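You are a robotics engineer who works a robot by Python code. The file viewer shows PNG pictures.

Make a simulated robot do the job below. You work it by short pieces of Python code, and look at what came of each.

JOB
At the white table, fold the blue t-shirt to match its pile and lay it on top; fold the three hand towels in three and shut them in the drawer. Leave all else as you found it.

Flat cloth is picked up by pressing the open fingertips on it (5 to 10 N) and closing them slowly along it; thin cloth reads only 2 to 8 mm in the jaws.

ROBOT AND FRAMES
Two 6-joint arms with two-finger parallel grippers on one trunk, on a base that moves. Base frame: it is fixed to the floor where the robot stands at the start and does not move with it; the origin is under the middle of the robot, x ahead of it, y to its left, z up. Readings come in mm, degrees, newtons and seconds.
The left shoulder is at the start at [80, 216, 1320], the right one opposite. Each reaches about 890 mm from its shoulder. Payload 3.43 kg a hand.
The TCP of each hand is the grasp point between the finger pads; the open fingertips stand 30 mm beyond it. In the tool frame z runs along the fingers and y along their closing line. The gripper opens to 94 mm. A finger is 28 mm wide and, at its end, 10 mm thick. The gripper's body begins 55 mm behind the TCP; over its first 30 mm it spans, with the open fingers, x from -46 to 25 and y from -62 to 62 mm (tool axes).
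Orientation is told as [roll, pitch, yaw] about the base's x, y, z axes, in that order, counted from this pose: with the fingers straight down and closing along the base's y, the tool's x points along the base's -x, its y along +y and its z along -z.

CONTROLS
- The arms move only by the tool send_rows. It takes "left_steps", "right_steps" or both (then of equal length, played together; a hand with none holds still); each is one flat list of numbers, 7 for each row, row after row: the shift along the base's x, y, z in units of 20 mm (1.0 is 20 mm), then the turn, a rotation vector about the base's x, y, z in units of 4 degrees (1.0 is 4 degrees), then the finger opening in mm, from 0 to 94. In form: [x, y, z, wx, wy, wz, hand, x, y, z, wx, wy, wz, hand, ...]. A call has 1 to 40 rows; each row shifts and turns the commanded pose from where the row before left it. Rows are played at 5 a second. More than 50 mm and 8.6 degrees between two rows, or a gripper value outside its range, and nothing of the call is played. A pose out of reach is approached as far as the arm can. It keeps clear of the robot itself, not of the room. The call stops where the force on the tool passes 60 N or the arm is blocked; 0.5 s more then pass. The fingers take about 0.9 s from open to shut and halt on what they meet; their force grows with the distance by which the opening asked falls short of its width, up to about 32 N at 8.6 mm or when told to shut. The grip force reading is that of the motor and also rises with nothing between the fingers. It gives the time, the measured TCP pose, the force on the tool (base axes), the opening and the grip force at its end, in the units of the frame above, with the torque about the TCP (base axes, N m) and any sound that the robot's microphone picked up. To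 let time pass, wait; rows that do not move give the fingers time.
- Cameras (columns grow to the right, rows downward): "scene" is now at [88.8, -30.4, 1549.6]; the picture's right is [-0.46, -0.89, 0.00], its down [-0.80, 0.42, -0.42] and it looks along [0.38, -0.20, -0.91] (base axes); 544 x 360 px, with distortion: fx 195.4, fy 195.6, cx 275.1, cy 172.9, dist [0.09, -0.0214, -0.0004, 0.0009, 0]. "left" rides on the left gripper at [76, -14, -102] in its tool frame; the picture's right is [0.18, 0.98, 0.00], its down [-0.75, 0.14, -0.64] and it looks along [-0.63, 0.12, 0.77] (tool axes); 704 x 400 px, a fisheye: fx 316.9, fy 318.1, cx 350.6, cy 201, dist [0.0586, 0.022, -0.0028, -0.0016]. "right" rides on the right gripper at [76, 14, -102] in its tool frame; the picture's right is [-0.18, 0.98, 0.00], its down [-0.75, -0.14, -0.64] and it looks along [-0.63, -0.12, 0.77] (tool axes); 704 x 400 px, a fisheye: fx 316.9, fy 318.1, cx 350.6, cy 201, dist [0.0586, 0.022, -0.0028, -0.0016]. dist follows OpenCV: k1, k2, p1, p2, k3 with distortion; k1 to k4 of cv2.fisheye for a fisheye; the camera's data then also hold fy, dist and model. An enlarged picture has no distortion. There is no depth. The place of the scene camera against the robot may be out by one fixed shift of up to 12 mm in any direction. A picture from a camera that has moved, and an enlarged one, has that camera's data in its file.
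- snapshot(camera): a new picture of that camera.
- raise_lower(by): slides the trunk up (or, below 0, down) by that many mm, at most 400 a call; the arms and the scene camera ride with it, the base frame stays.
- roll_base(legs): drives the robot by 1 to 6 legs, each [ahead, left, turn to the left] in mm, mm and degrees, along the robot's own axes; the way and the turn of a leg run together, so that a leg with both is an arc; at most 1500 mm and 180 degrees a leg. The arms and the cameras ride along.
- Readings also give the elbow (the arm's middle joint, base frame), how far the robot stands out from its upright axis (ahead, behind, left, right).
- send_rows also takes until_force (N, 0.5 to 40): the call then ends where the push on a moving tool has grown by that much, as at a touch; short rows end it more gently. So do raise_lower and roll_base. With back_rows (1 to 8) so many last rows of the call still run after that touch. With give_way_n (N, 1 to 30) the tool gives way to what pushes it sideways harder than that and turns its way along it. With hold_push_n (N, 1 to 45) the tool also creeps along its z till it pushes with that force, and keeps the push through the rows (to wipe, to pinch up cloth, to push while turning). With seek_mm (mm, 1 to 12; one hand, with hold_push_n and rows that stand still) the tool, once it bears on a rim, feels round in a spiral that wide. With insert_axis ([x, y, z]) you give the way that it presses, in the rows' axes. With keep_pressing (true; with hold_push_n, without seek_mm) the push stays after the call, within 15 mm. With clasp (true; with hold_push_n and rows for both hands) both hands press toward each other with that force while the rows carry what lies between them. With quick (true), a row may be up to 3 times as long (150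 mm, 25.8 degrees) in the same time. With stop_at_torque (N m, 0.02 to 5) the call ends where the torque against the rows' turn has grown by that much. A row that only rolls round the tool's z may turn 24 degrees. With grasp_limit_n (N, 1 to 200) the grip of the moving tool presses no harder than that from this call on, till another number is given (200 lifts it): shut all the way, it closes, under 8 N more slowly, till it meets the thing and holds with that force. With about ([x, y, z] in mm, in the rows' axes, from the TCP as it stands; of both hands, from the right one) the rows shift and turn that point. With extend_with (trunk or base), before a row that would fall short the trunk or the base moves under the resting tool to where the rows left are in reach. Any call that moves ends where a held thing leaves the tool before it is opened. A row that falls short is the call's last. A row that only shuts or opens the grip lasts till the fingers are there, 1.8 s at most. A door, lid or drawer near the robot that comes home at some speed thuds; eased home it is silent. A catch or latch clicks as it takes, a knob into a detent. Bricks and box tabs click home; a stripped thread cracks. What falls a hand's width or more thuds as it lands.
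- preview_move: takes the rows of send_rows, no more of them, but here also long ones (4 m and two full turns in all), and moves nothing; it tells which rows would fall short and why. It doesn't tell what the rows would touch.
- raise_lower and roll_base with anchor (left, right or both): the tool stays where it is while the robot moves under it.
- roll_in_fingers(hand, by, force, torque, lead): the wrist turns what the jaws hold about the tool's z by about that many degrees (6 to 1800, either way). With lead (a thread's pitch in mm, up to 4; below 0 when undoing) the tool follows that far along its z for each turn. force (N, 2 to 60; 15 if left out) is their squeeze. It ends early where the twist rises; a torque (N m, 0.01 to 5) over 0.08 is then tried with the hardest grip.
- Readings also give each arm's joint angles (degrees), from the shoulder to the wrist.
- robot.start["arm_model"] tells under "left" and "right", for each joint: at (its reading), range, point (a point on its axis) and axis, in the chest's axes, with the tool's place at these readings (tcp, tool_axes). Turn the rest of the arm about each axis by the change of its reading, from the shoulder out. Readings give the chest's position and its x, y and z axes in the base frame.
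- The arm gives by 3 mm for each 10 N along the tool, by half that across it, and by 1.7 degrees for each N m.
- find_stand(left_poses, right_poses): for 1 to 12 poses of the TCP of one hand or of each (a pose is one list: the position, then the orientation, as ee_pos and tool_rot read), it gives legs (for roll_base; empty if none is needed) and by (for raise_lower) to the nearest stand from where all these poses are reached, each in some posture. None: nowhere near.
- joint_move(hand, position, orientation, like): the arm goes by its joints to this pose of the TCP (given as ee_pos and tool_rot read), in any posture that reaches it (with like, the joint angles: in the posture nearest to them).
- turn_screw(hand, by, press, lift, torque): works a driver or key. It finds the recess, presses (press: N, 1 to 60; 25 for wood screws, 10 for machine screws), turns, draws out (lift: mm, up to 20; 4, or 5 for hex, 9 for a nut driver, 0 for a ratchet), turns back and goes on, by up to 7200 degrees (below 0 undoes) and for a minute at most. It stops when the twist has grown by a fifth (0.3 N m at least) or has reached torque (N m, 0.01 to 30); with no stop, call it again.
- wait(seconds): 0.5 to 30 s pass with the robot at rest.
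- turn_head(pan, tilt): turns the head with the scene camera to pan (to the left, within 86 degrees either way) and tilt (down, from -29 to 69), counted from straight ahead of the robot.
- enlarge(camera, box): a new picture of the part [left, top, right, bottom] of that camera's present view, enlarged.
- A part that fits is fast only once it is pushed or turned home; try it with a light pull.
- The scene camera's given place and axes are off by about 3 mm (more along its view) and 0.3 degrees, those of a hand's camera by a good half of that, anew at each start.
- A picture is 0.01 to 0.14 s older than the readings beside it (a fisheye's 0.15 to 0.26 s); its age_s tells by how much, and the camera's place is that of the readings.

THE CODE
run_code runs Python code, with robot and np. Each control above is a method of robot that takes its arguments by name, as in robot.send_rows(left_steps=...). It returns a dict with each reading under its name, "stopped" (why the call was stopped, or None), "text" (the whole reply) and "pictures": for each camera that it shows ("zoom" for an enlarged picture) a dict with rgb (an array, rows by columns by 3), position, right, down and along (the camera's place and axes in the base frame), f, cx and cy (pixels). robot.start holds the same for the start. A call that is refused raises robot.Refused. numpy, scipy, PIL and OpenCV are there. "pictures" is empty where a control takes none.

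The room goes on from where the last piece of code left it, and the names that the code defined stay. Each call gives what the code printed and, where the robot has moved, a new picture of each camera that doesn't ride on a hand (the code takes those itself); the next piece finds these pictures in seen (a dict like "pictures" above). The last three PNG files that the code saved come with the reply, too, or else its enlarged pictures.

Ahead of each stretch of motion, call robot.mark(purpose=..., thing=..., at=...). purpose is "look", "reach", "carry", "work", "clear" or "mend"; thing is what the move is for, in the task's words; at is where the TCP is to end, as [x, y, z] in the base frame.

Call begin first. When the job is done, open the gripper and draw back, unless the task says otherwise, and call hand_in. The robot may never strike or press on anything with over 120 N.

Request:
begin()

```text
The code runs in /workdir/runs/start0.
time: 0.0
left_ee_pos: [441.6, 130.7, 848.2]
left_tool_rot: [0.0, 0.0, -0.1]
left_ft_force: [0.0, 0.0, 0.0]
left_ft_torque: [0.0, 0.0, 0.0]
left_grip_width: 94.0
left_gripper_force: 0.0
left_joint angles: [-13.2, 4.5, 0.0, 108.8, 0.0, -113.3, 13.1]
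left_elbow: [143.0, 201.0, 962.0]
right_ee_pos: [356.3, -291.6, 835.4]
right_tool_rot: [0.0, 0.0, 0.0]
right_ft_force: [0.0, 0.0, 0.0]
right_ft_torque: [0.0, 0.0, 0.0]
right_grip_width: 94.0
right_gripper_force: 0.0
right_joint angles: [15.4, -9.3, 0.0, 121.1, 0.0, -111.9, -15.4]
right_elbow: [59.0, -210.0, 957.0]
trunk travel left (down, up): [-652.0, 188.0]
robot x, y, heading: [0.1, 0.1, -0.2]
stands out: [490.0, 330.0, 300.0, 350.0]
chest position: [0.2, 0.0, 1320.2]
chest axes: [[1.0, 0.0, -0.0002], [0.0, 1.0, 0.0], [0.0002, 0.0, 1.0]]
head pan, tilt: [-27.4, 64.9]
at 0 s; pictures: scene
```

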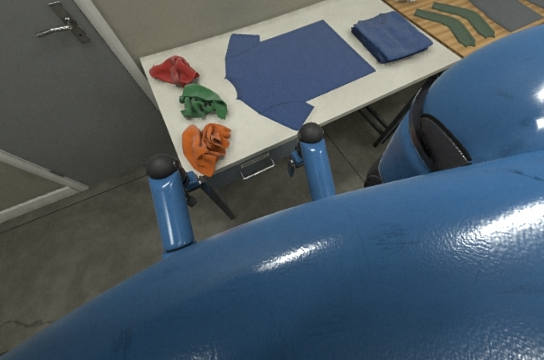

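```python
import numpy as np, cv2, json
from PIL import Image
print(robot.start.keys())
for k,v in robot.start.items():
    if k not in('pictures',):
        print(k, v)
p=robot.start['pictures']['scene']
print({k:v for k,v in p.items() if k!='rgb'})
r=robot.enlarge(camera='scene', box=[130,0,470,225])
print(r['text'])
z=r['pictures']['zoom']
print({k:v for k,v in z.items() if k!='rgb'}, z['rgb'].shape)
```

```text
dict_keys(['stopped', 'text', 'time', 'left_ee_pos', 'left_tool_rot', 'left_ft_force', 'left_ft_torque', 'left_grip_width', 'left_gripper_force', 'left_joint angles', 'left_elbow', 'right_ee_pos', 'right_tool_rot', 'right_ft_force', 'right_ft_torque', 'right_grip_width', 'right_gripper_force', 'right_joint angles', 'right_elbow', 'trunk travel left (down, up)', 'robot x, y, heading', 'stands out', 'chest position', 'chest axes', 'head pan, tilt', 'pictures', 'arm_model'])
stopped None
text time: 0.0
left_ee_pos: [441.6, 130.7, 848.2]
left_tool_rot: [0.0, 0.0, -0.1]
left_ft_force: [0.0, 0.0, 0.0]
left_ft_torque: [0.0, 0.0, 0.0]
left_grip_width: 94.0
left_gripper_force: 0.0
left_joint angles: [-13.2, 4.5, 0.0, 108.8, 0.0, -113.3, 13.1]
left_elbow: [143.0, 201.0, 962.0]
right_ee_pos: [356.3, -291.6, 835.4]
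right_tool_rot: [0.0, 0.0, 0.0]
right_ft_force: [0.0, 0.0, 0.0]
right_ft_torque: [0.0, 0.0, 0.0]
right_grip_width: 94.0
right_gripper_force: 0.0
right_joint angles: [15.4, -9.3, 0.0, 121.1, 0.0, -111.9, -15.4]
right_elbow: [59.0, -210.0, 957.0]
trunk travel left (down, up): [-652.0, 188.0]
robot x, y, heading: [0.1, 0.1, -0.2]
stands out: [490.0, 330.0, 300.0, 350.0]
chest position: [0.2, 0.0, 1320.2]
chest axes: [[1.0, 0.0, -0.0002], [0.0, 1.0, 0.0], [0.0002, 0.0, 1.0]]
head pan, tilt: [-27.4, 64.9]
time 0.0
left_ee_pos [441.6, 130.7, 848.2]
left_tool_rot [0.0, 0.0, -0.1]
left_ft_force [0.0, 0.0, 0.0]
left_ft_torque [0.0, 0.0, 0.0]
left_grip_width 94.0
left_gripper_force 0.0
left_joint angles [-13.2, 4.5, 0.0, 108.8, 0.0, -113.3, 13.1]
left_elbow [143.0, 201.0, 962.0]
right_ee_pos [356.3, -291.6, 835.4]
right_tool_rot [0.0, 0.0, 0.0]
right_ft_force [0.0, 0.0, 0.0]
right_ft_torque [0.0, 0.0, 0.0]
right_grip_width 94.0
right_gripper_force 0.0
right_joint angles [15.4, -9.3, 0.0, 121.1, 0.0, -111.9, -15.4]
right_elbow [59.0, -210.0, 957.0]
trunk travel left (down, up) [-652.0, 188.0]
robot x, y, heading [0.1, 0.1, -0.2]
stands out [490.0, 330.0, 300.0, 350.0]
chest position [0.2, 0.0, 1320.2]
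chest axes [[1.0, 0.0, -0.0002], [0.0, 1.0, 0.0], [0.0002, 0.0, 1.0]]
head pan, tilt [-27.4, 64.9]
arm_model {'left': {'at': [-13.19, 4.45, 0.0, 108.83, 0.05, -113.28, 13.11], 'range': [[-107.0, 107.0], [-66.0, 124.0], [0.0, 0.0], [2.0, 147.0], [-164.0, 164.0], [-115.0, 115.0], [-172.0, 172.0]], 'point': [[79.8, 215.7, 102.1], [79.8, 215.7, 0.2], [88.0, 213.7, -108.2], [143.2, 200.8, -358.2], [248.3, 176.2, -352.1], [441.4, 130.9, -266.7], [441.4, 130.8, -336.7]], 'axis': [[-0.0002, 0.0, 1.0], [-0.2283, -0.9736, 0.0], [0.0, 0.0, 0.0], [-0.2283, -0.9736, 0.0], [-0.8942, 0.2097, -0.3954], [-0.2286, -0.9735, 0.0007], [0.0, 0.0008, 1.0]], 'slides': [False, False, False, False, False, False, False], 'tcp': [441.4, 130.7, -471.7], 'tool_axes': [[-1.0, 0.0018, 0.0], [0.0018, 1.0, -0.0008], [0.0, -0.0008, -1.0]]}, 'right': {'at': [15.37, -9.28, 0.0, 121.13, 0.01, -111.9, -15.38], 'range': [[-107.0, 107.0], [-66.0, 124.0], [0.0, 0.0], [2.0, 147.0], [-164.0, 164.0], [-115.0, 115.0], [-172.0, 172.0]], 'point': [[79.8, -215.6, 102.1], [79.8, -215.6, 0.2], [62.9, -211.0, -107.1], [58.7, -209.8, -363.4], [162.9, -238.5, -359.9], [356.2, -291.6, -279.5], [356.1, -291.6, -349.5]], 'axis': [[0.0002, 0.0, -1.0], [-0.2651, -0.9642, 0.0], [0.0, 0.0, 0.0], [-0.2651, -0.9642, 0.0], [0.8949, -0.2461, 0.3724], [-0.265, -0.9642, -0.0002], [-0.0005, 0.0004, -1.0]], 'slides': [False, False, False, False, False, False, False], 'tcp': [356.1, -291.5, -484.5], 'tool_axes': [[-1.0, -0.0001, 0.0005], [-0.0001, 1.0, 0.0004], [-0.0005, 0.0004, -1.0]]}}
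{'position': array([  88.8,  -30.4, 1549.6]), 'right': array([-0.4606, -0.8876,  0.    ]), 'down': array([-0.8036,  0.4169, -0.4248]), 'along': array([ 0.3771, -0.1957, -0.9053]), 'f': 195.4, 'cx': 275.1, 'cy': 172.9, 'fy': 195.6, 'dist': array([ 0.09  , -0.0214, -0.0004,  0.0009,  0.    ]), 'model': 'radial', 'age_s': 0.099}
1.66 times; it has an f, cx and cy of its own
{'position': array([  88.8,  -30.4, 1549.6]), 'right': array([-0.4606, -0.8876,  0.    ]), 'down': array([-0.8036,  0.4169, -0.4248]), 'along': array([ 0.3771, -0.1957, -0.9053]), 'f': 325.2, 'cx': 235.9, 'cy': 272.4, 'age_s': 0.099} (358, 544, 3)
at 0 s; pictures: 002_zoom.png
```

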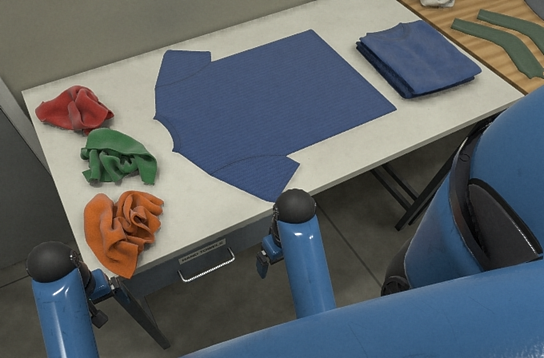

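```python
def save(p,name,scale=1):
    im=Image.fromarray(p['rgb'])
    if scale!=1: im=im.resize((int(im.width*scale),int(im.height*scale)),Image.LANCZOS)
    im.save(name)
Z={}
for n,b in dict(pile=[340,0,450,73],drawer=[200,125,310,198],towels=[110,45,310,180]).items():
    r=robot.enlarge(camera='scene', box=b); Z[n]=r['pictures']['zoom']; save(Z[n],n+'.png',2)
    print(r['text'])
```

```text
5.15 times; it has an f, cx and cy of its own
4.94 times; it has an f, cx and cy of its own
2.75 times; it has an f, cx and cy of its own
at 0 s; pictures: pile.png, drawer.png, towels.png
```

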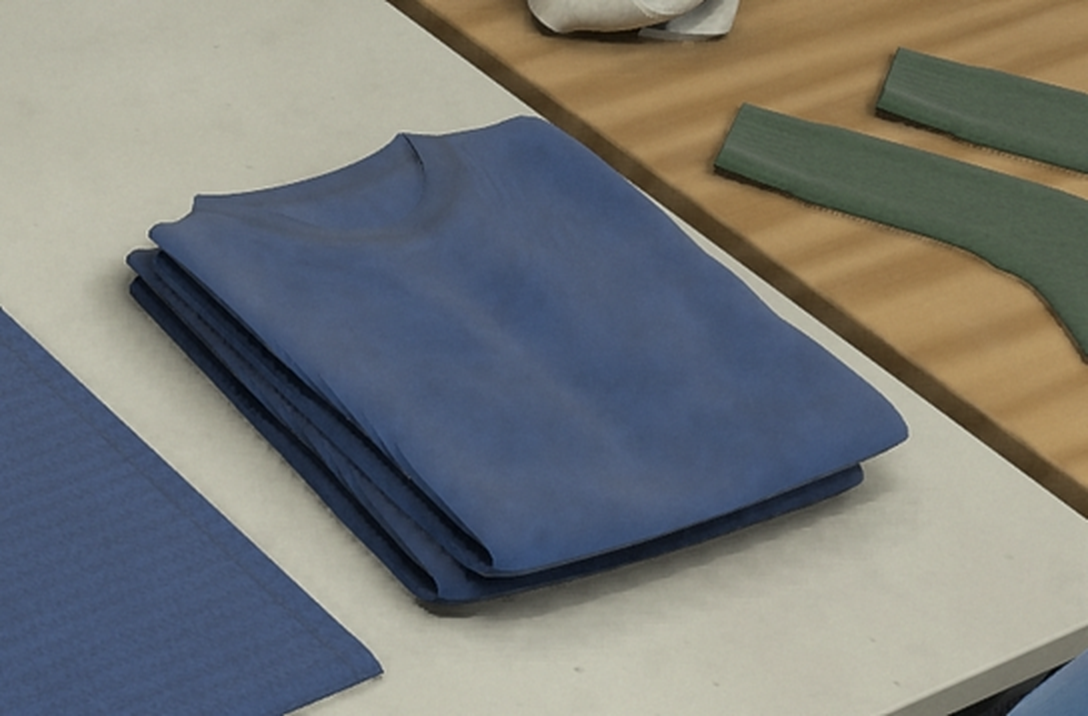

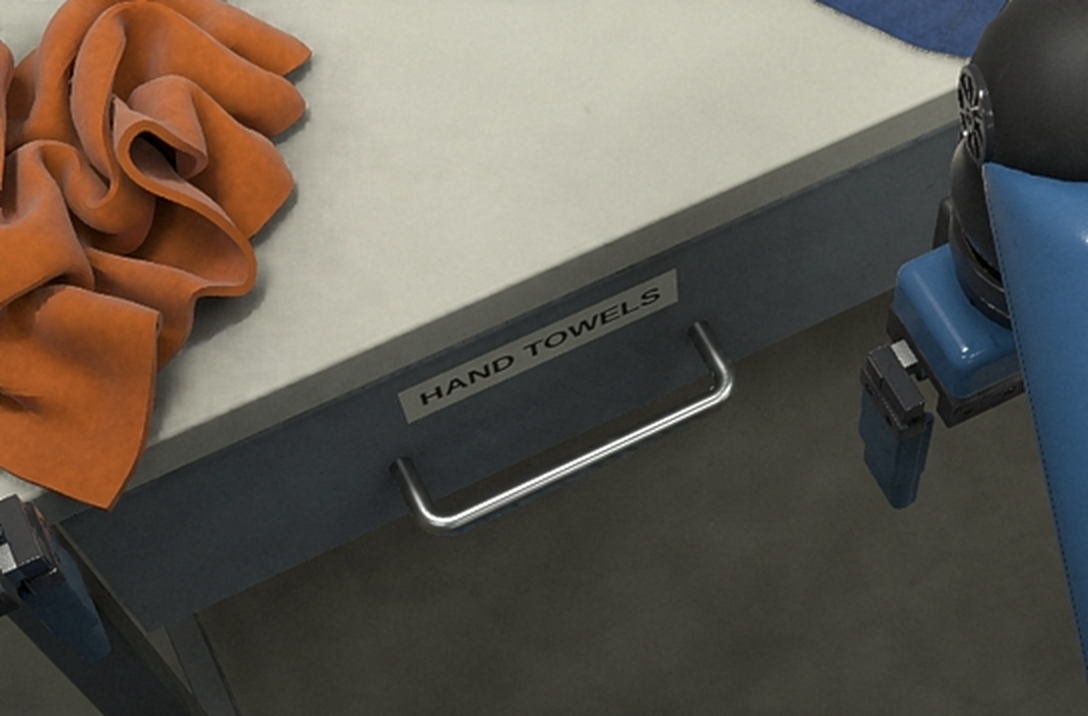

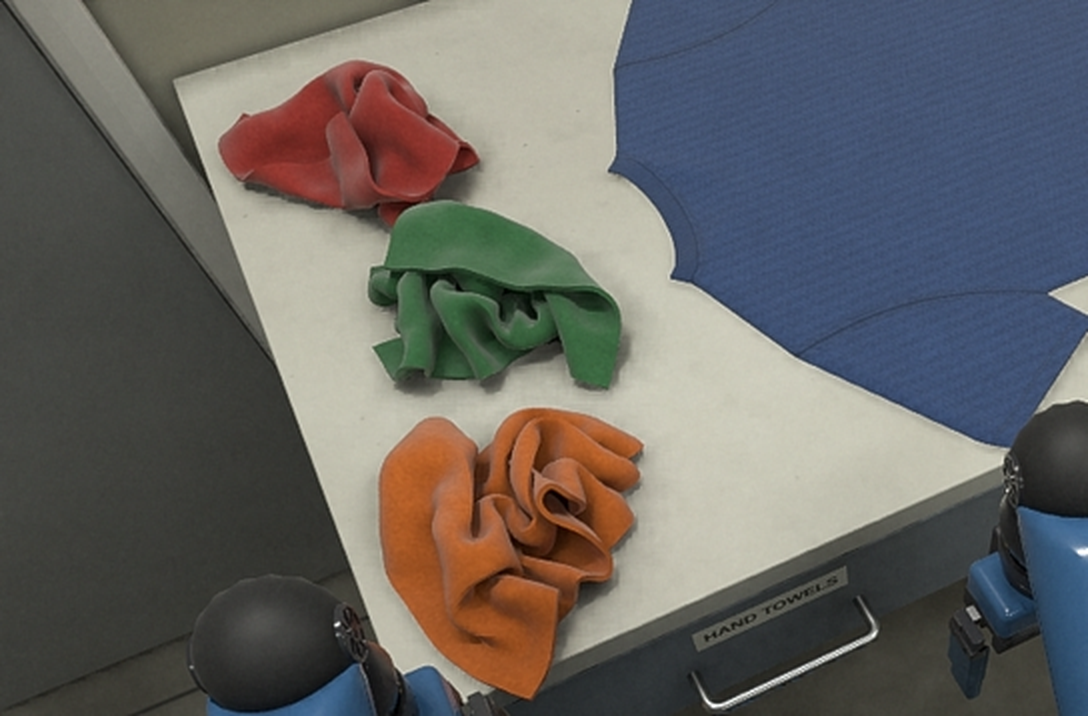

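```python
S0=robot.start['pictures']['scene']
L0=robot.snapshot(camera='left')['pictures']['left']
R0=robot.snapshot(camera='right')['pictures']['right']
for p in (L0,R0): print({k:v for k,v in p.items() if k!='rgb'})
save(L0,'l.png',2); save(R0,'r.png',2); save(S0,'s.png',3)
```

```text
{'position': array([365.7, 116.7, 950.8]), 'right': array([-1.810e-01,  9.834e-01, -7.000e-04]), 'down': array([0.7545, 0.1394, 0.6413]), 'along': array([ 0.6308,  0.1155, -0.7673]), 'f': 316.9, 'cx': 350.6, 'cy': 201.0, 'fy': 318.1, 'dist': array([ 0.0586,  0.022 , -0.0028, -0.0016]), 'model': 'fisheye', 'age_s': 0.19}
{'position': array([ 280.4, -277.4,  937.3]), 'right': array([1.853e-01, 9.827e-01, 1.000e-04]), 'down': array([ 0.7542, -0.1422,  0.6411]), 'along': array([ 0.63  , -0.1187, -0.7675]), 'f': 316.9, 'cx': 350.6, 'cy': 201.0, 'fy': 318.1, 'dist': array([ 0.0586,  0.022 , -0.0028, -0.0016]), 'model': 'fisheye', 'age_s': 0.195}
at 0 s; pictures: l.png, r.png, s.png
```

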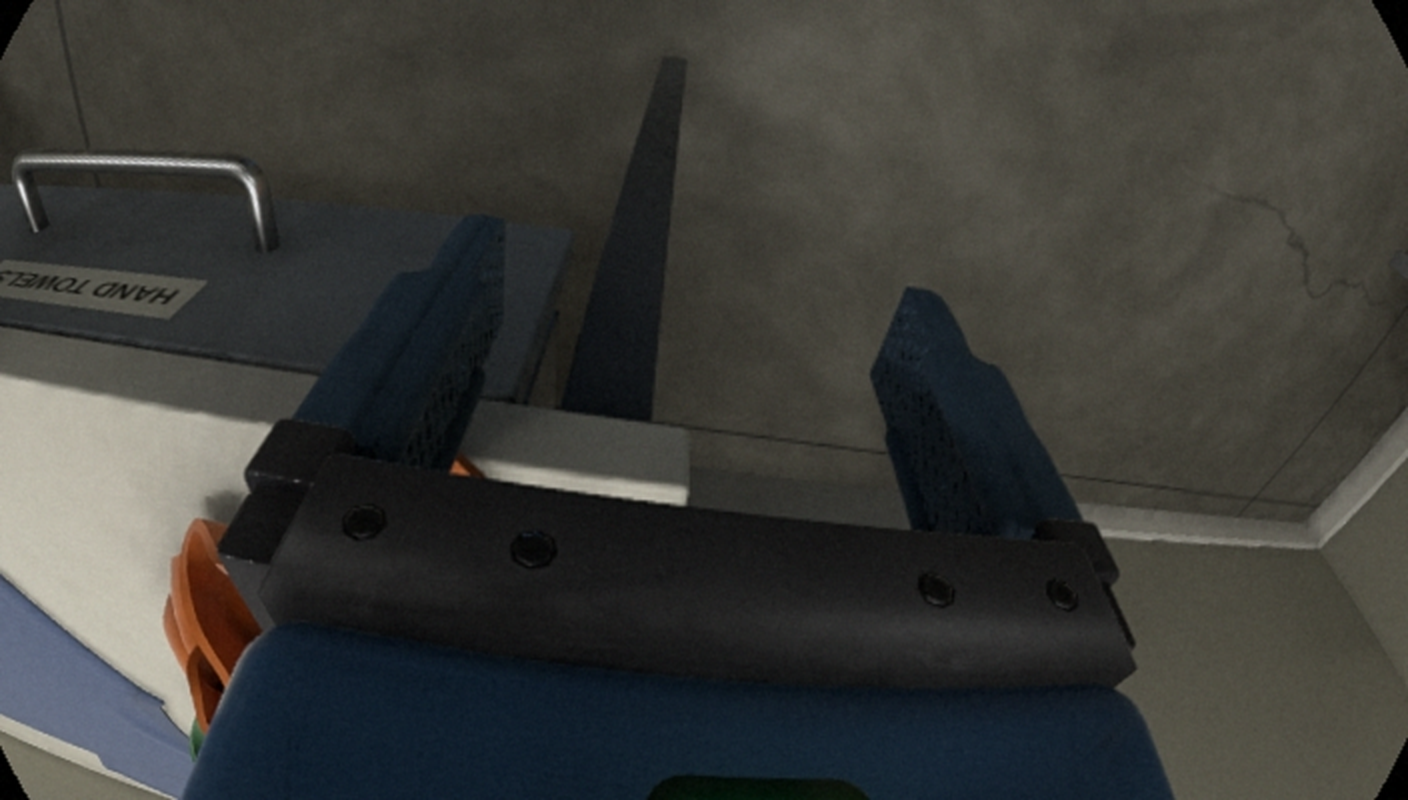

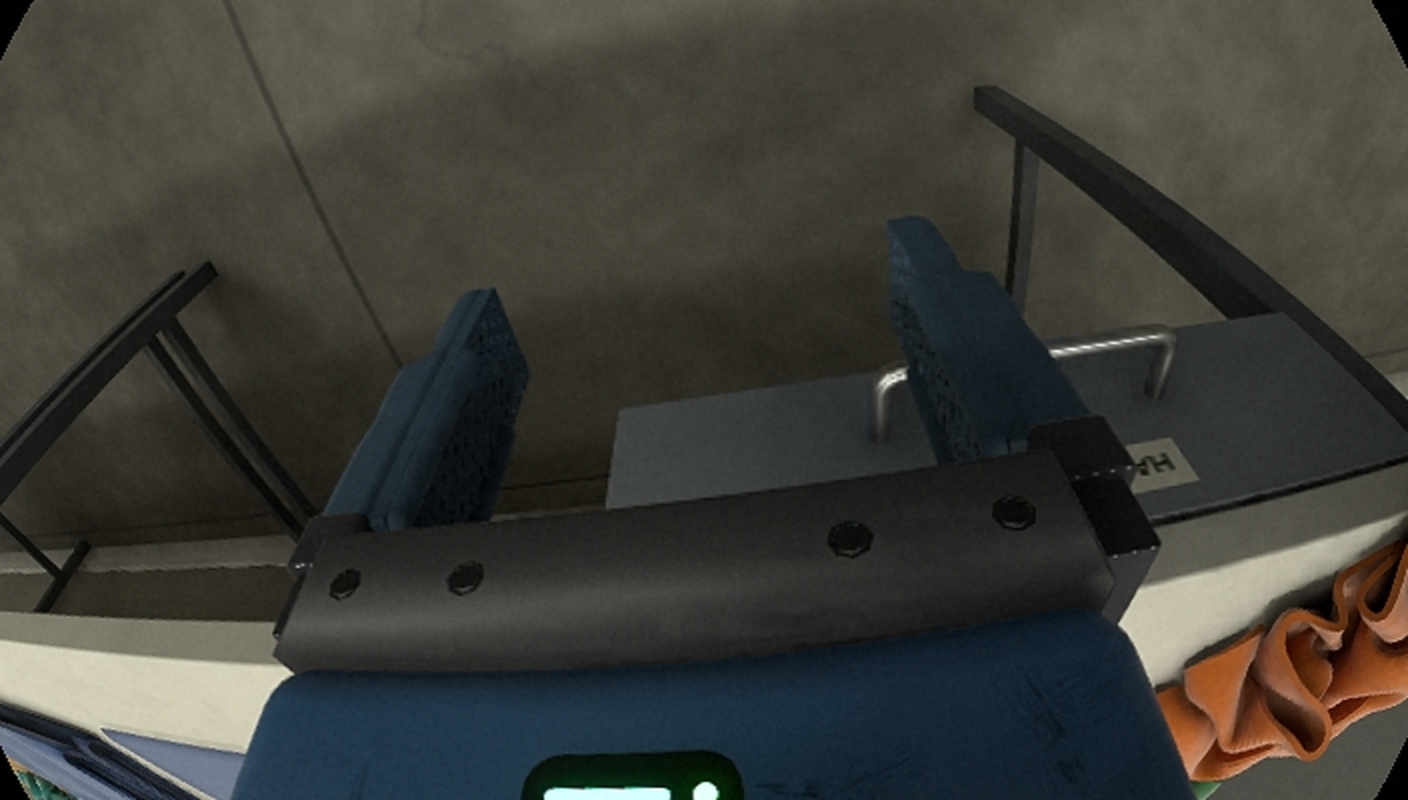

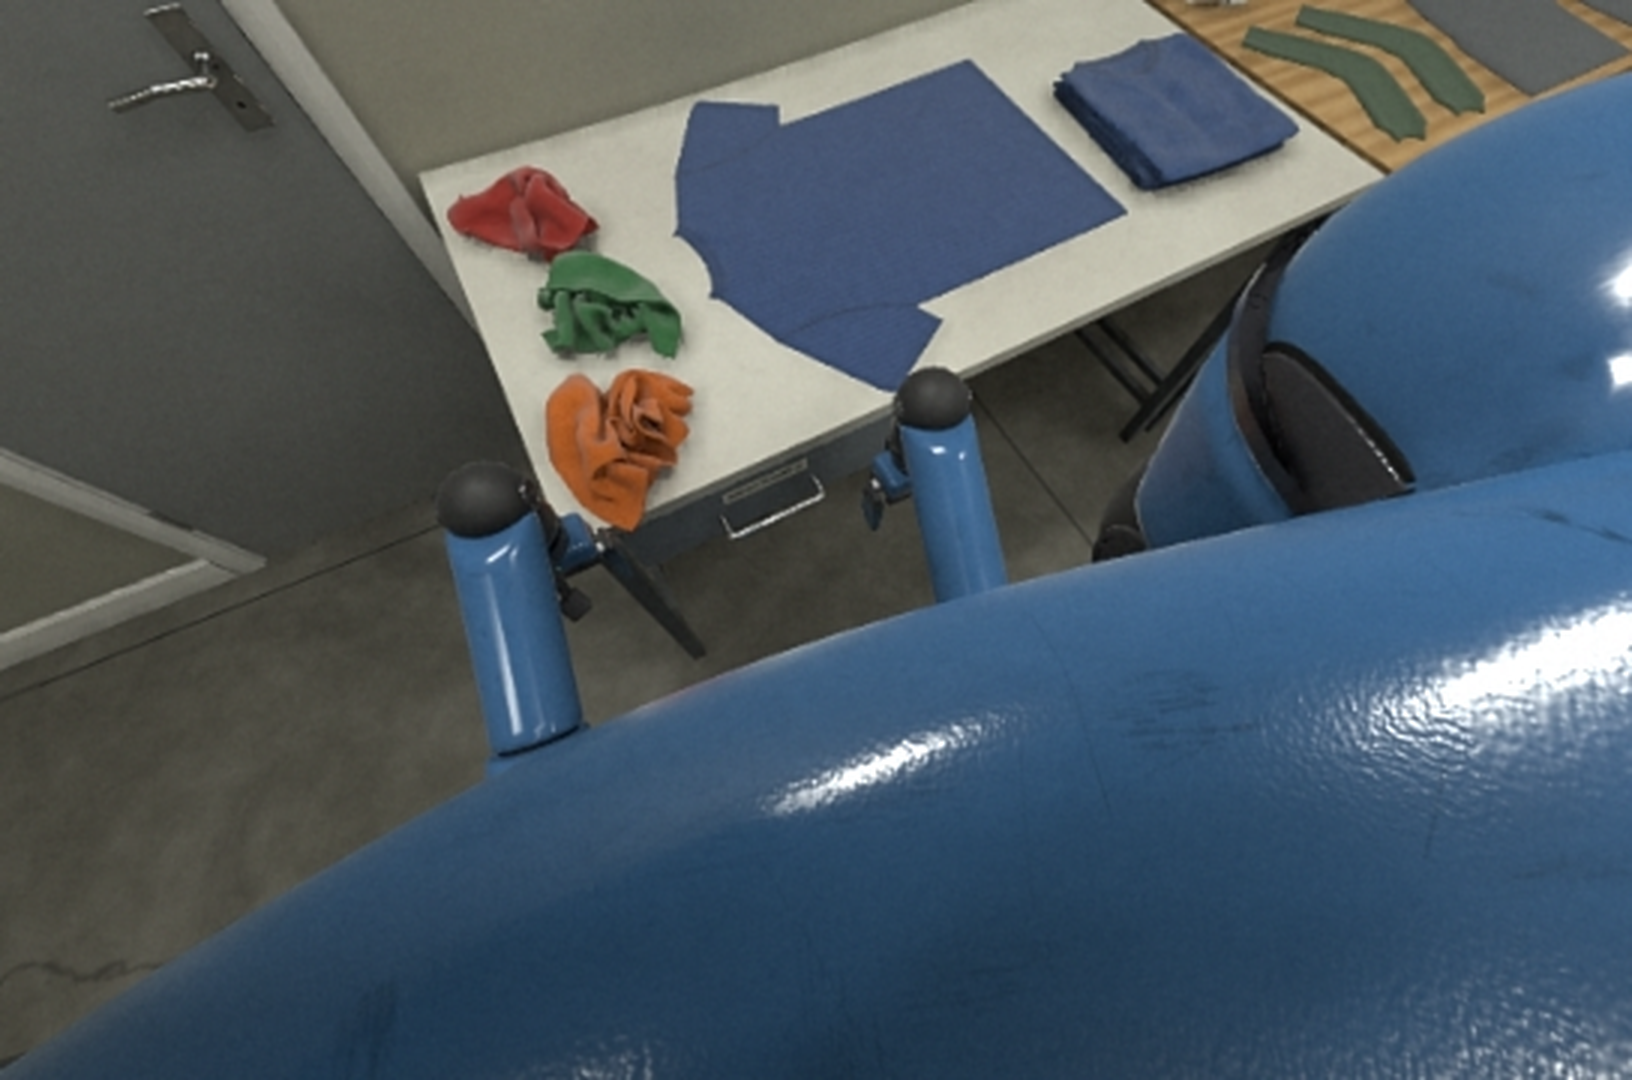

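```python
def ray(p,u,v):
    f=p['f']; fy=p.get('fy',f)
    K=np.array([[f,0,p['cx']],[0,fy,p['cy']],[0,0,1.]])
    pt=np.array([[[u,v]]],float)
    m=p.get('model')
    if m=='fisheye':
        x=(u-p['cx'])/f; y=(v-p['cy'])/fy; td=np.hypot(x,y); k=p['dist']; t=td
        for _ in range(30):
            g=t*(1+k[0]*t**2+k[1]*t**4+k[2]*t**6+k[3]*t**8)-td
            dg=1+3*k[0]*t**2+5*k[1]*t**4+7*k[2]*t**6+9*k[3]*t**8
            t-=g/dg
        s=np.sin(t)/max(td,1e-9); d=np.array([x*s,y*s,np.cos(t)])
    elif m=='radial':
        x,y=cv2.undistortPointsIter(pt,K,np.array(p['dist'],float),None,None,(3,100,1e-9))[0,0]; d=np.array([x,y,1.])
    else:
        d=np.array([(u-p['cx'])/f,(v-p['cy'])/fy,1.])
    w=d[0]*np.array(p['right'])+d[1]*np.array(p['down'])+d[2]*np.array(p['along'])
    return np.array(p['position'],float), w/np.linalg.norm(w)
def proj(p,P):
    P=np.asarray(P,float); q=P-np.array(p['position'])
    x=q@np.array(p['right']); y=q@np.array(p['down']); z=q@np.array(p['along'])
    f=p['f']; fy=p.get('fy',f); m=p.get('model')
    if m=='fisheye':
        r=np.hypot(x,y); t=np.arctan2(r,z); k=p['dist']
        td=t*(1+k[0]*t**2+k[1]*t**4+k[2]*t**6+k[3]*t**8); a=x*td/np.maximum(r,1e-9); b=y*td/np.maximum(r,1e-9)
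        bad=t>1.5
    else:
        zz=np.where(z>1,z,1); a=x/zz; b=y/zz; bad=z<=1
        if m=='radial':
            k1,k2,p1,p2,k3=p['dist']; r2=a*a+b*b; g=1+k1*r2+k2*r2**2+k3*r2**3; bad=bad|(r2>3.5)
            a,b=a*g+2*p1*a*b+p2*(r2+2*a*a), b*g+p1*(r2+2*b*b)+2*p2*a*b
    u=np.where(bad,-1e4,f*a+p['cx']); v=np.where(bad,-1e4,fy*b+p['cy'])
    return np.stack([u,v],-1)
def onz(p,u,v,z):
    o,d=ray(p,u,v); return o+d*(z-o[2])/d[2]
def tri(*obs):
    A=np.zeros((3,3)); b=np.zeros(3); rs=[ray(*o) for o in obs]
    for o,d in rs:
        M=np.eye(3)-np.outer(d,d); A+=M; b+=M@o
    P=np.linalg.solve(A,b)
    return P.round(1), [round(float(np.linalg.norm(np.cross(P-o,d))),1) for o,d in rs]
def sc(u,v,s): return ((u+.5)/s-.5,(v+.5)/s-.5)
D=Z['drawer']
print('handle left foot',tri((D,*sc(400,463,2)),(L0,*sc(267,246,2)),(R0,*sc(1154,394,2))))
print('handle right foot',tri((D,*sc(698,327,2)),(L0,*sc(40,229,2)),(R0,*sc(879,438,2))))
print('handle left bend',tri((D,*sc(436,523,2)),(L0,*sc(246,171,2)),(R0,*sc(1166,335,2))))
print('handle right bend',tri((D,*sc(722,390,2)),(L0,*sc(21,163,2)),(R0,*sc(884,382,2))))
print('label tl',tri((D,*sc(398,394,2)),(L0,*sc(170,318,2)),(R0,*sc(1199,480,2))))
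print('label bl',tri((D,*sc(409,423,2)),(L0,*sc(207,281,2)),(R0,*sc(1171,438,2))))
print('front bl',tri((D,*sc(148,632,2)),(L0,*sc(571,232,2)),(R0,*sc(1283,313,2))))
print('towel corner',tri((D,*sc(109,509,2)),(L0,*sc(459,458,2))))
print('shirt hem',tri((Z['pile'],*sc(384,673,2)),(R0,*sc(101,729,2))))
print('shirt armpit/sleeve',tri((S0,*sc(943,319,3)),(L0,*sc(100,752,2))))
```

```text
handle left foot (array([514.4, -68.5, 704.2]), [5.1, 3.2, 2.0])
handle right foot (array([ 515.1, -229.4,  704.4]), [5.1, 2.6, 2.8])
handle left bend (array([476. , -71.8, 704.3]), [6.2, 3.0, 3.4])
handle right bend (array([ 476.7, -225.4,  705.6]), [5.8, 4.0, 1.9])
label tl (array([514.4, -78.6, 768. ]), [4.9, 2.6, 2.6])
label bl (array([513.6, -78.8, 739.4]), [5.0, 2.5, 2.8])
front bl (array([515.5,  75.1, 648.9]), [4.4, 2.5, 2.1])
towel corner (array([510.8,  59. , 808.7]), [9.0, 9.0])
shirt hem (array([ 667.7, -923.1,  817.9]), [2.8, 2.8])
shirt armpit/sleeve (array([ 651. , -316.1,  903.5]), [170.5, 170.5])
at 0 s; pictures: none, as the robot has not moved
```

```python
from scipy.optimize import least_squares
obs=[((400,463),(267,246),(1154,394)),((698,327),(40,229),(879,438)),((436,523),(246,171),(1166,335)),((722,390),(21,163),(884,382)),((398,394),(170,318),(1199,480)),((409,423),(207,281),(1171,438)),((148,632),(571,232),(1283,313))]
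for a,b,c in obs:
    P,e=tri((L0,*sc(*b,2)),(R0,*sc(*c,2)))
    o,d=ray(D,*sc(*a,2)); off=(P-o)-d*((P-o)@d)
    print(P,e,off.round(1))
# table corner by left cam: near-left corner top, bottom; 
for uv in [(686,503),(688,429)]:
    o,d=ray(L0,*sc(*uv,2)); print(o+d*(515-o[0])/d[0])
for uv in [(100,384),(250,413)]:
    o,d=ray(L0,*sc(*uv,2)); print(o+d*(515-o[0])/d[0])
def topdown(p,z,x0,x1,y0,y1,s=1.0,shift=(0,0,0),grid=100):
    xs=np.arange(x1,x0,-1/s); ys=np.arange(y1,y0,-1/s)
    X,Y=np.meshgrid(xs,ys,indexing='ij')
    P=np.stack([X,Y,np.full_like(X,z)],-1)-np.array(shift)
    uv=proj(p,P).astype(np.float32)
    im=cv2.remap(p['rgb'],uv[...,0],uv[...,1],cv2.INTER_CUBIC)
    return im
def gridify(im,x0,x1,y0,y1,s,grid=100):
    im=im.copy(); ov=im.copy()
    for x in np.arange(np.ceil(x0/grid)*grid,x1,grid):
        r=int(round((x1-x)*s)); cv2.line(ov,(0,r),(im.shape[1],r),(255,255,0),1)
    for y in np.arange(np.ceil(y0/grid)*grid,y1,grid):
        c=int(round((y1-y)*s)); cv2.line(ov,(c,0),(c,im.shape[0]),(255,255,0),1)
    im=cv2.addWeighted(im,.7,ov,.3,0)
    for x in np.arange(np.ceil(x0/grid)*grid,x1,grid):
        r=int(round((x1-x)*s)); cv2.putText(im,str(int(x)),(2,r-2),0,.42,(255,0,255),1,cv2.LINE_AA)
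    for y in np.arange(np.ceil(y0/grid)*grid,y1,grid):
        c=int(round((y1-y)*s)); cv2.putText(im,str(int(y)),(c+2,12),0,.42,(255,0,255),1,cv2.LINE_AA)
    return im
r=robot.enlarge(camera='scene', box=[130,0,470,225]); ZA=r['pictures']['zoom']
Image.fromarray(gridify(topdown(ZA,815,400,1400,-1500,250,.9),400,1400,-1500,250,.9)).save('td.png')
```

```text
[511.5 -68.4 703.8] [0.5, 0.5] [-6.9  0.5 -3.6]
[ 512.  -228.2  704.4] [0.2, 0.2] [-6.7  2.  -3.9]
[472.7 -72.2 703.5] [0.4, 0.4] [-8.7 -0.6 -4. ]
[ 473.5 -225.8  705.2] [0.9, 0.9] [-8.1 -1.3 -3.5]
[511.4 -78.5 767.6] [0.2, 0.2] [-6.7  0.3 -3.7]
[510.6 -78.7 739.1] [0.3, 0.3] [-6.9  0.4 -3.7]
[513.   74.4 648.7] [0.0, 0.0] [-6.  -1.1 -3. ]
[515.         139.06388472 819.30584172]
[515.         139.12102177 784.82664577]
[515.         -85.19583826 808.22851714]
[515.         -13.66772144 809.06000546]
at 0 s; pictures: td.png
```

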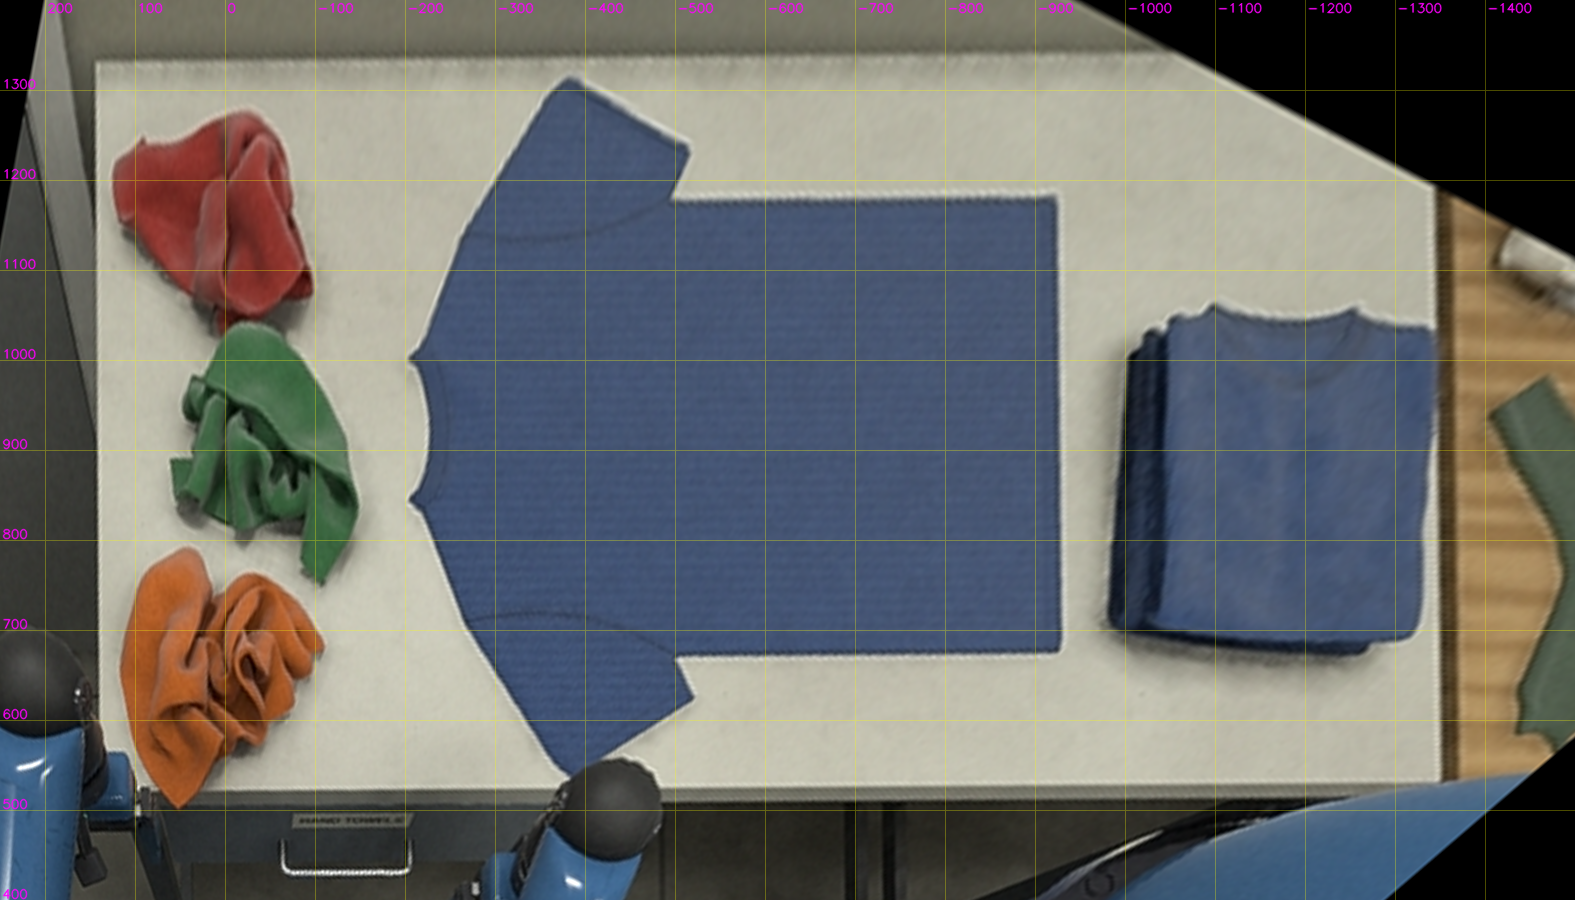

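```python
for x,pit in [(700,0),(900,0),(1000,0),(1050,0),(1100,0),(1160,0),(1250,0),(1160,-30),(1250,-30),(1250,-45)]:
    try:
        r=robot.find_stand(left_poses=[[x,-450,850,0,pit,0]], right_poses=[[x,-900,850,0,pit,0]])
        print(x,pit,r['text'])
    except robot.Refused as e: print(x,pit,'ref',e)
print([a for a in dir(robot) if not a.startswith('_')])
```

```text
700 0 legs: [[300.0, -375.0, 0.0]]
by: 0.0
900 0 legs: [[375.0, -525.0, 0.0]]
by: 0.0
1000 0 legs: [[375.0, -600.0, 0.0]]
by: -100.0
1050 0 legs: [[375.0, -675.0, 0.0]]
by: -100.0
1100 0 legs: None
by: None
1160 0 legs: None
by: None
1250 0 legs: None
by: None
1160 -30 legs: [[375.0, -675.0, 0.0]]
by: -300.0
1250 -30 legs: None
by: None
1250 -45 legs: None
by: None
['Refused', 'start']
at 0 s; pictures: scene
```

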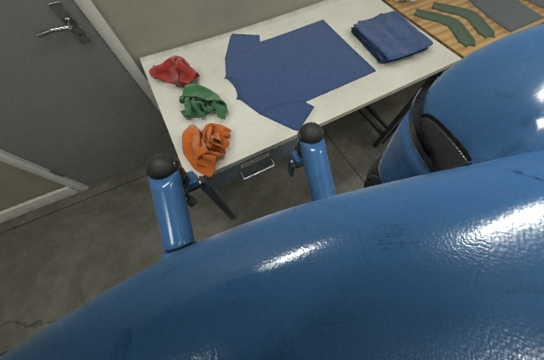

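```python
from scipy.spatial.transform import Rotation as Rot, Slerp
from scipy.interpolate import CubicSpline, PchipInterpolator
AM=robot.start['arm_model']
RT0=np.diag([-1.,1,-1])
def Rm(rpy): return Rot.from_euler('xyz',rpy,degrees=True).as_matrix()@RT0
def rpy_of(R): return Rot.from_matrix(R@RT0).as_euler('xyz',degrees=True)
def fk(h,q):
    m=AM[h]; R=np.eye(3); t=np.zeros(3); pts=[]
    for i in range(7):
        p=np.array(m['point'][i]); pts.append(R@p+t)
        a=np.array(m['axis'][i])
        if np.linalg.norm(a)<.5: continue
        Ri=Rot.from_rotvec(a/np.linalg.norm(a)*np.radians(q[i]-m['at'][i])).as_matrix()
        t=R@(p-Ri@p)+t; R=R@Ri
    return R@np.array(m['tcp'])+t, R@np.array(m['tool_axes']).T, np.array(pts)
IDX=[0,1,3,4,5,6]
def ik(h,P,R,chest,q0=None):
    m=AM[h]; q0=np.array(m['at'] if q0 is None else q0,float)
    lo=np.array([m['range'][i][0] for i in IDX]); hi=np.array([m['range'][i][1] for i in IDX])
    Pc=np.array(P,float)-np.array(chest)
    def f(x):
        q=np.zeros(7); q[IDX]=x; p,r,_=fk(h,q)
        return np.r_[p-Pc, 200*Rot.from_matrix(r@R.T).as_rotvec()]
    s=least_squares(f,np.clip(q0[IDX],lo+.1,hi-.1),bounds=(lo,hi),max_nfev=60)
    q=np.zeros(7); q[IDX]=s.x; pts=fk(h,q)[2]+np.array(chest)
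    return q,float(np.linalg.norm(s.fun)),pts
def chk(h,P,rpy,chest):
    R=Rm(rpy) if np.ndim(rpy)==1 else rpy
    q0=np.array(AM[h]['at']); 
    yaw=rpy_of(R)[2]; q0[6]=np.clip(q0[6]+(yaw if h=='left' else -yaw),-170,170)
    q,e,pts=ik(h,P,R,chest,q0)
    print(h,np.round(P),np.round(rpy_of(R)),'err %.1f'%e,'q',q[IDX].round(0),'elbow',pts[3].round(0))
for bx,cz in [(150,1320),(200,1320),(200,1380)]:
    ch=(bx,-670,cz); print(ch)
    chk('left',(590,-450,850),(0,0,-60),ch); chk('left',(400,-450,930),(0,0,-60),ch); chk('left',(578,-450,1050),(0,0,-60),ch);chk('left',(780,-450,865),(0,0,-60),ch);chk('left',(780,-450,865),Rot.from_euler('y',25,degrees=True).as_matrix()@Rm((0,0,-90)),ch)
    chk('right',(680,-905,850),(0,0,90),ch); chk('right',(480,-905,900),(0,0,90),ch); chk('right',(680,-905,865),Rot.from_euler('y',35,degrees=True).as_matrix()@Rm((0,0,90)),ch)
print([onz(S0,*sc(u,v,3),820).round() for u,v in [(600,722),(800,640),(1100,562),(300,870)]])
```

```text
(150, -670, 1320)
left [ 590 -450  850] [  0.   0. -60.] err 0.0 q [   1.    3.  111.   -0. -114.  -61.] elbow [ 285. -454.  960.]
left [ 400 -450  930] [  0.   0. -60.] err 33.2 q [   1.  -28.  147.    0. -115.  -61.] elbow [  95. -458.  982.]
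left [ 578 -450 1050] [  0.   0. -60.] err 105.3 q [   1.   -0.  141.    0. -115.  -61.] elbow [ 265. -454.  958.]
left [ 780 -450  865] [  0.   0. -60.] err 0.0 q [   0.   34.   68.   -0. -102.  -60.] elbow [ 462. -453. 1039.]
left [ 780 -450  865] [-25.   0. -90.] err 5.3 q [  0.  61.  12.  -0. -98. -90.] elbow [ 565. -452. 1178.]
right [ 680 -905  850] [ 0.  0. 90.] err 0.0 q [   2.   17.   93.   -0. -110.  -92.] elbow [ 369. -892.  984.]
right [ 480 -905  900] [ 0.  0. 90.] err 23.4 q [   4.  -16.  137.   -0. -115.  -94.] elbow [ 167. -881.  962.]
right [ 680 -905  865] [35.  0. 90.] err 32.0 q [   2.   52.   22.   -1. -115.  -92.] elbow [ 539. -896. 1128.]
(200, -670, 1320)
left [ 590 -450  850] [  0.   0. -60.] err 0.0 q [   1.   -5.  120.   -0. -115.  -61.] elbow [ 286. -454.  956.]
left [ 400 -450  930] [  0.   0. -60.] err 46.2 q [   2.  -33.  147.    0. -115.  -62.] elbow [ 114. -460.  996.]
left [ 578 -450 1050] [  0.   0. -60.] err 106.8 q [   1.   -8.  147.    0. -115.  -61.] elbow [ 267. -455.  956.]
left [ 780 -450  865] [  0.   0. -60.] err 0.0 q [   1.   25.   83.   -0. -108.  -61.] elbow [ 467. -453. 1007.]
left [ 780 -450  865] [-25.   0. -90.] err 8.5 q [   0.   44.   46.   -0. -115.  -90.] elbow [ 557. -452. 1083.]
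right [ 680 -905  850] [ 0.  0. 90.] err 0.0 q [   3.    9.  103.   -0. -112.  -93.] elbow [ 373. -890.  968.]
right [ 480 -905  900] [ 0.  0. 90.] err 17.1 q [   6.  -24.  143.   -0. -115.  -96.] elbow [ 169. -875.  974.]
right [ 680 -905  865] [35.  0. 90.] err 64.6 q [   2.   54.   13.   -1. -115.  -92.] elbow [ 594. -898. 1136.]
(200, -670, 1380)
left [ 590 -450  850] [  0.   0. -60.] err 0.0 q [   1.   -7.  111.   -0. -104.  -61.] elbow [ 273. -454. 1016.]
left [ 400 -450  930] [  0.   0. -60.] err 0.0 q [   2.  -38.  146.   -0. -108.  -62.] elbow [  87. -461. 1071.]
left [ 578 -450 1050] [  0.   0. -60.] err 73.9 q [   1.  -10.  143.    0. -115.  -61.] elbow [ 254. -455. 1017.]
left [ 780 -450  865] [  0.   0. -60.] err 0.0 q [  1.  24.  74.  -0. -98. -61.] elbow [ 460. -453. 1064.]
left [ 780 -450  865] [-25.   0. -90.] err 0.0 q [   0.   45.   33.   -0. -103.  -90.] elbow [ 563. -452. 1151.]
right [ 680 -905  850] [ 0.  0. 90.] err 0.0 q [   3.    7.   95.   -0. -102.  -93.] elbow [ 362. -890. 1025.]
right [ 480 -905  900] [ 0.  0. 90.] err 0.0 q [   6.  -23.  133.   -0. -110.  -96.] elbow [ 170. -875. 1033.]
right [ 680 -905  865] [35.  0. 90.] err 31.8 q [   2.   35.   43.   -1. -115.  -92.] elbow [ 520. -895. 1107.]
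[array([284., 165., 820.]), array([261., -82., 820.]), array([ 174., -477.,  820.]), array([290., 471., 820.])]
at 0 s; pictures: none, as the robot has not moved
```

```python
print('left foot',tri((L0,*sc(675,60,2)),(R0,*sc(985,92,2))), onz(S0,*sc(700,655,3),0).round())
print('right foot',onz(R0,*sc(210,268,2),0).round(), onz(S0,*sc(1128,436,3),0).round())
print('right foot2',onz(R0,*sc(182,274,2),0).round(), onz(R0,*sc(85,545,2),0).round())
r=robot.enlarge(camera='scene', box=[330,70,440,160]); save(r['pictures']['zoom'],'leg.png',2)
r=robot.enlarge(camera='right', box=[0,100,180,320]); save(r['pictures']['zoom'],'leg2.png',2)
r=robot.enlarge(camera='scene', box=[380,0,544,110]); save(r['pictures']['zoom'],'other.png',2)
```

```text
left foot (array([534. , 106.8,  -2.6]), [3.1, 3.1]) [540. 108.   0.]
right foot [  545. -1288.     0.] [  560. -1312.     0.]
right foot2 [  537. -1368.     0.] [ 1287. -2679.     0.]
at 0 s; pictures: leg.png, leg2.png, other.png
```

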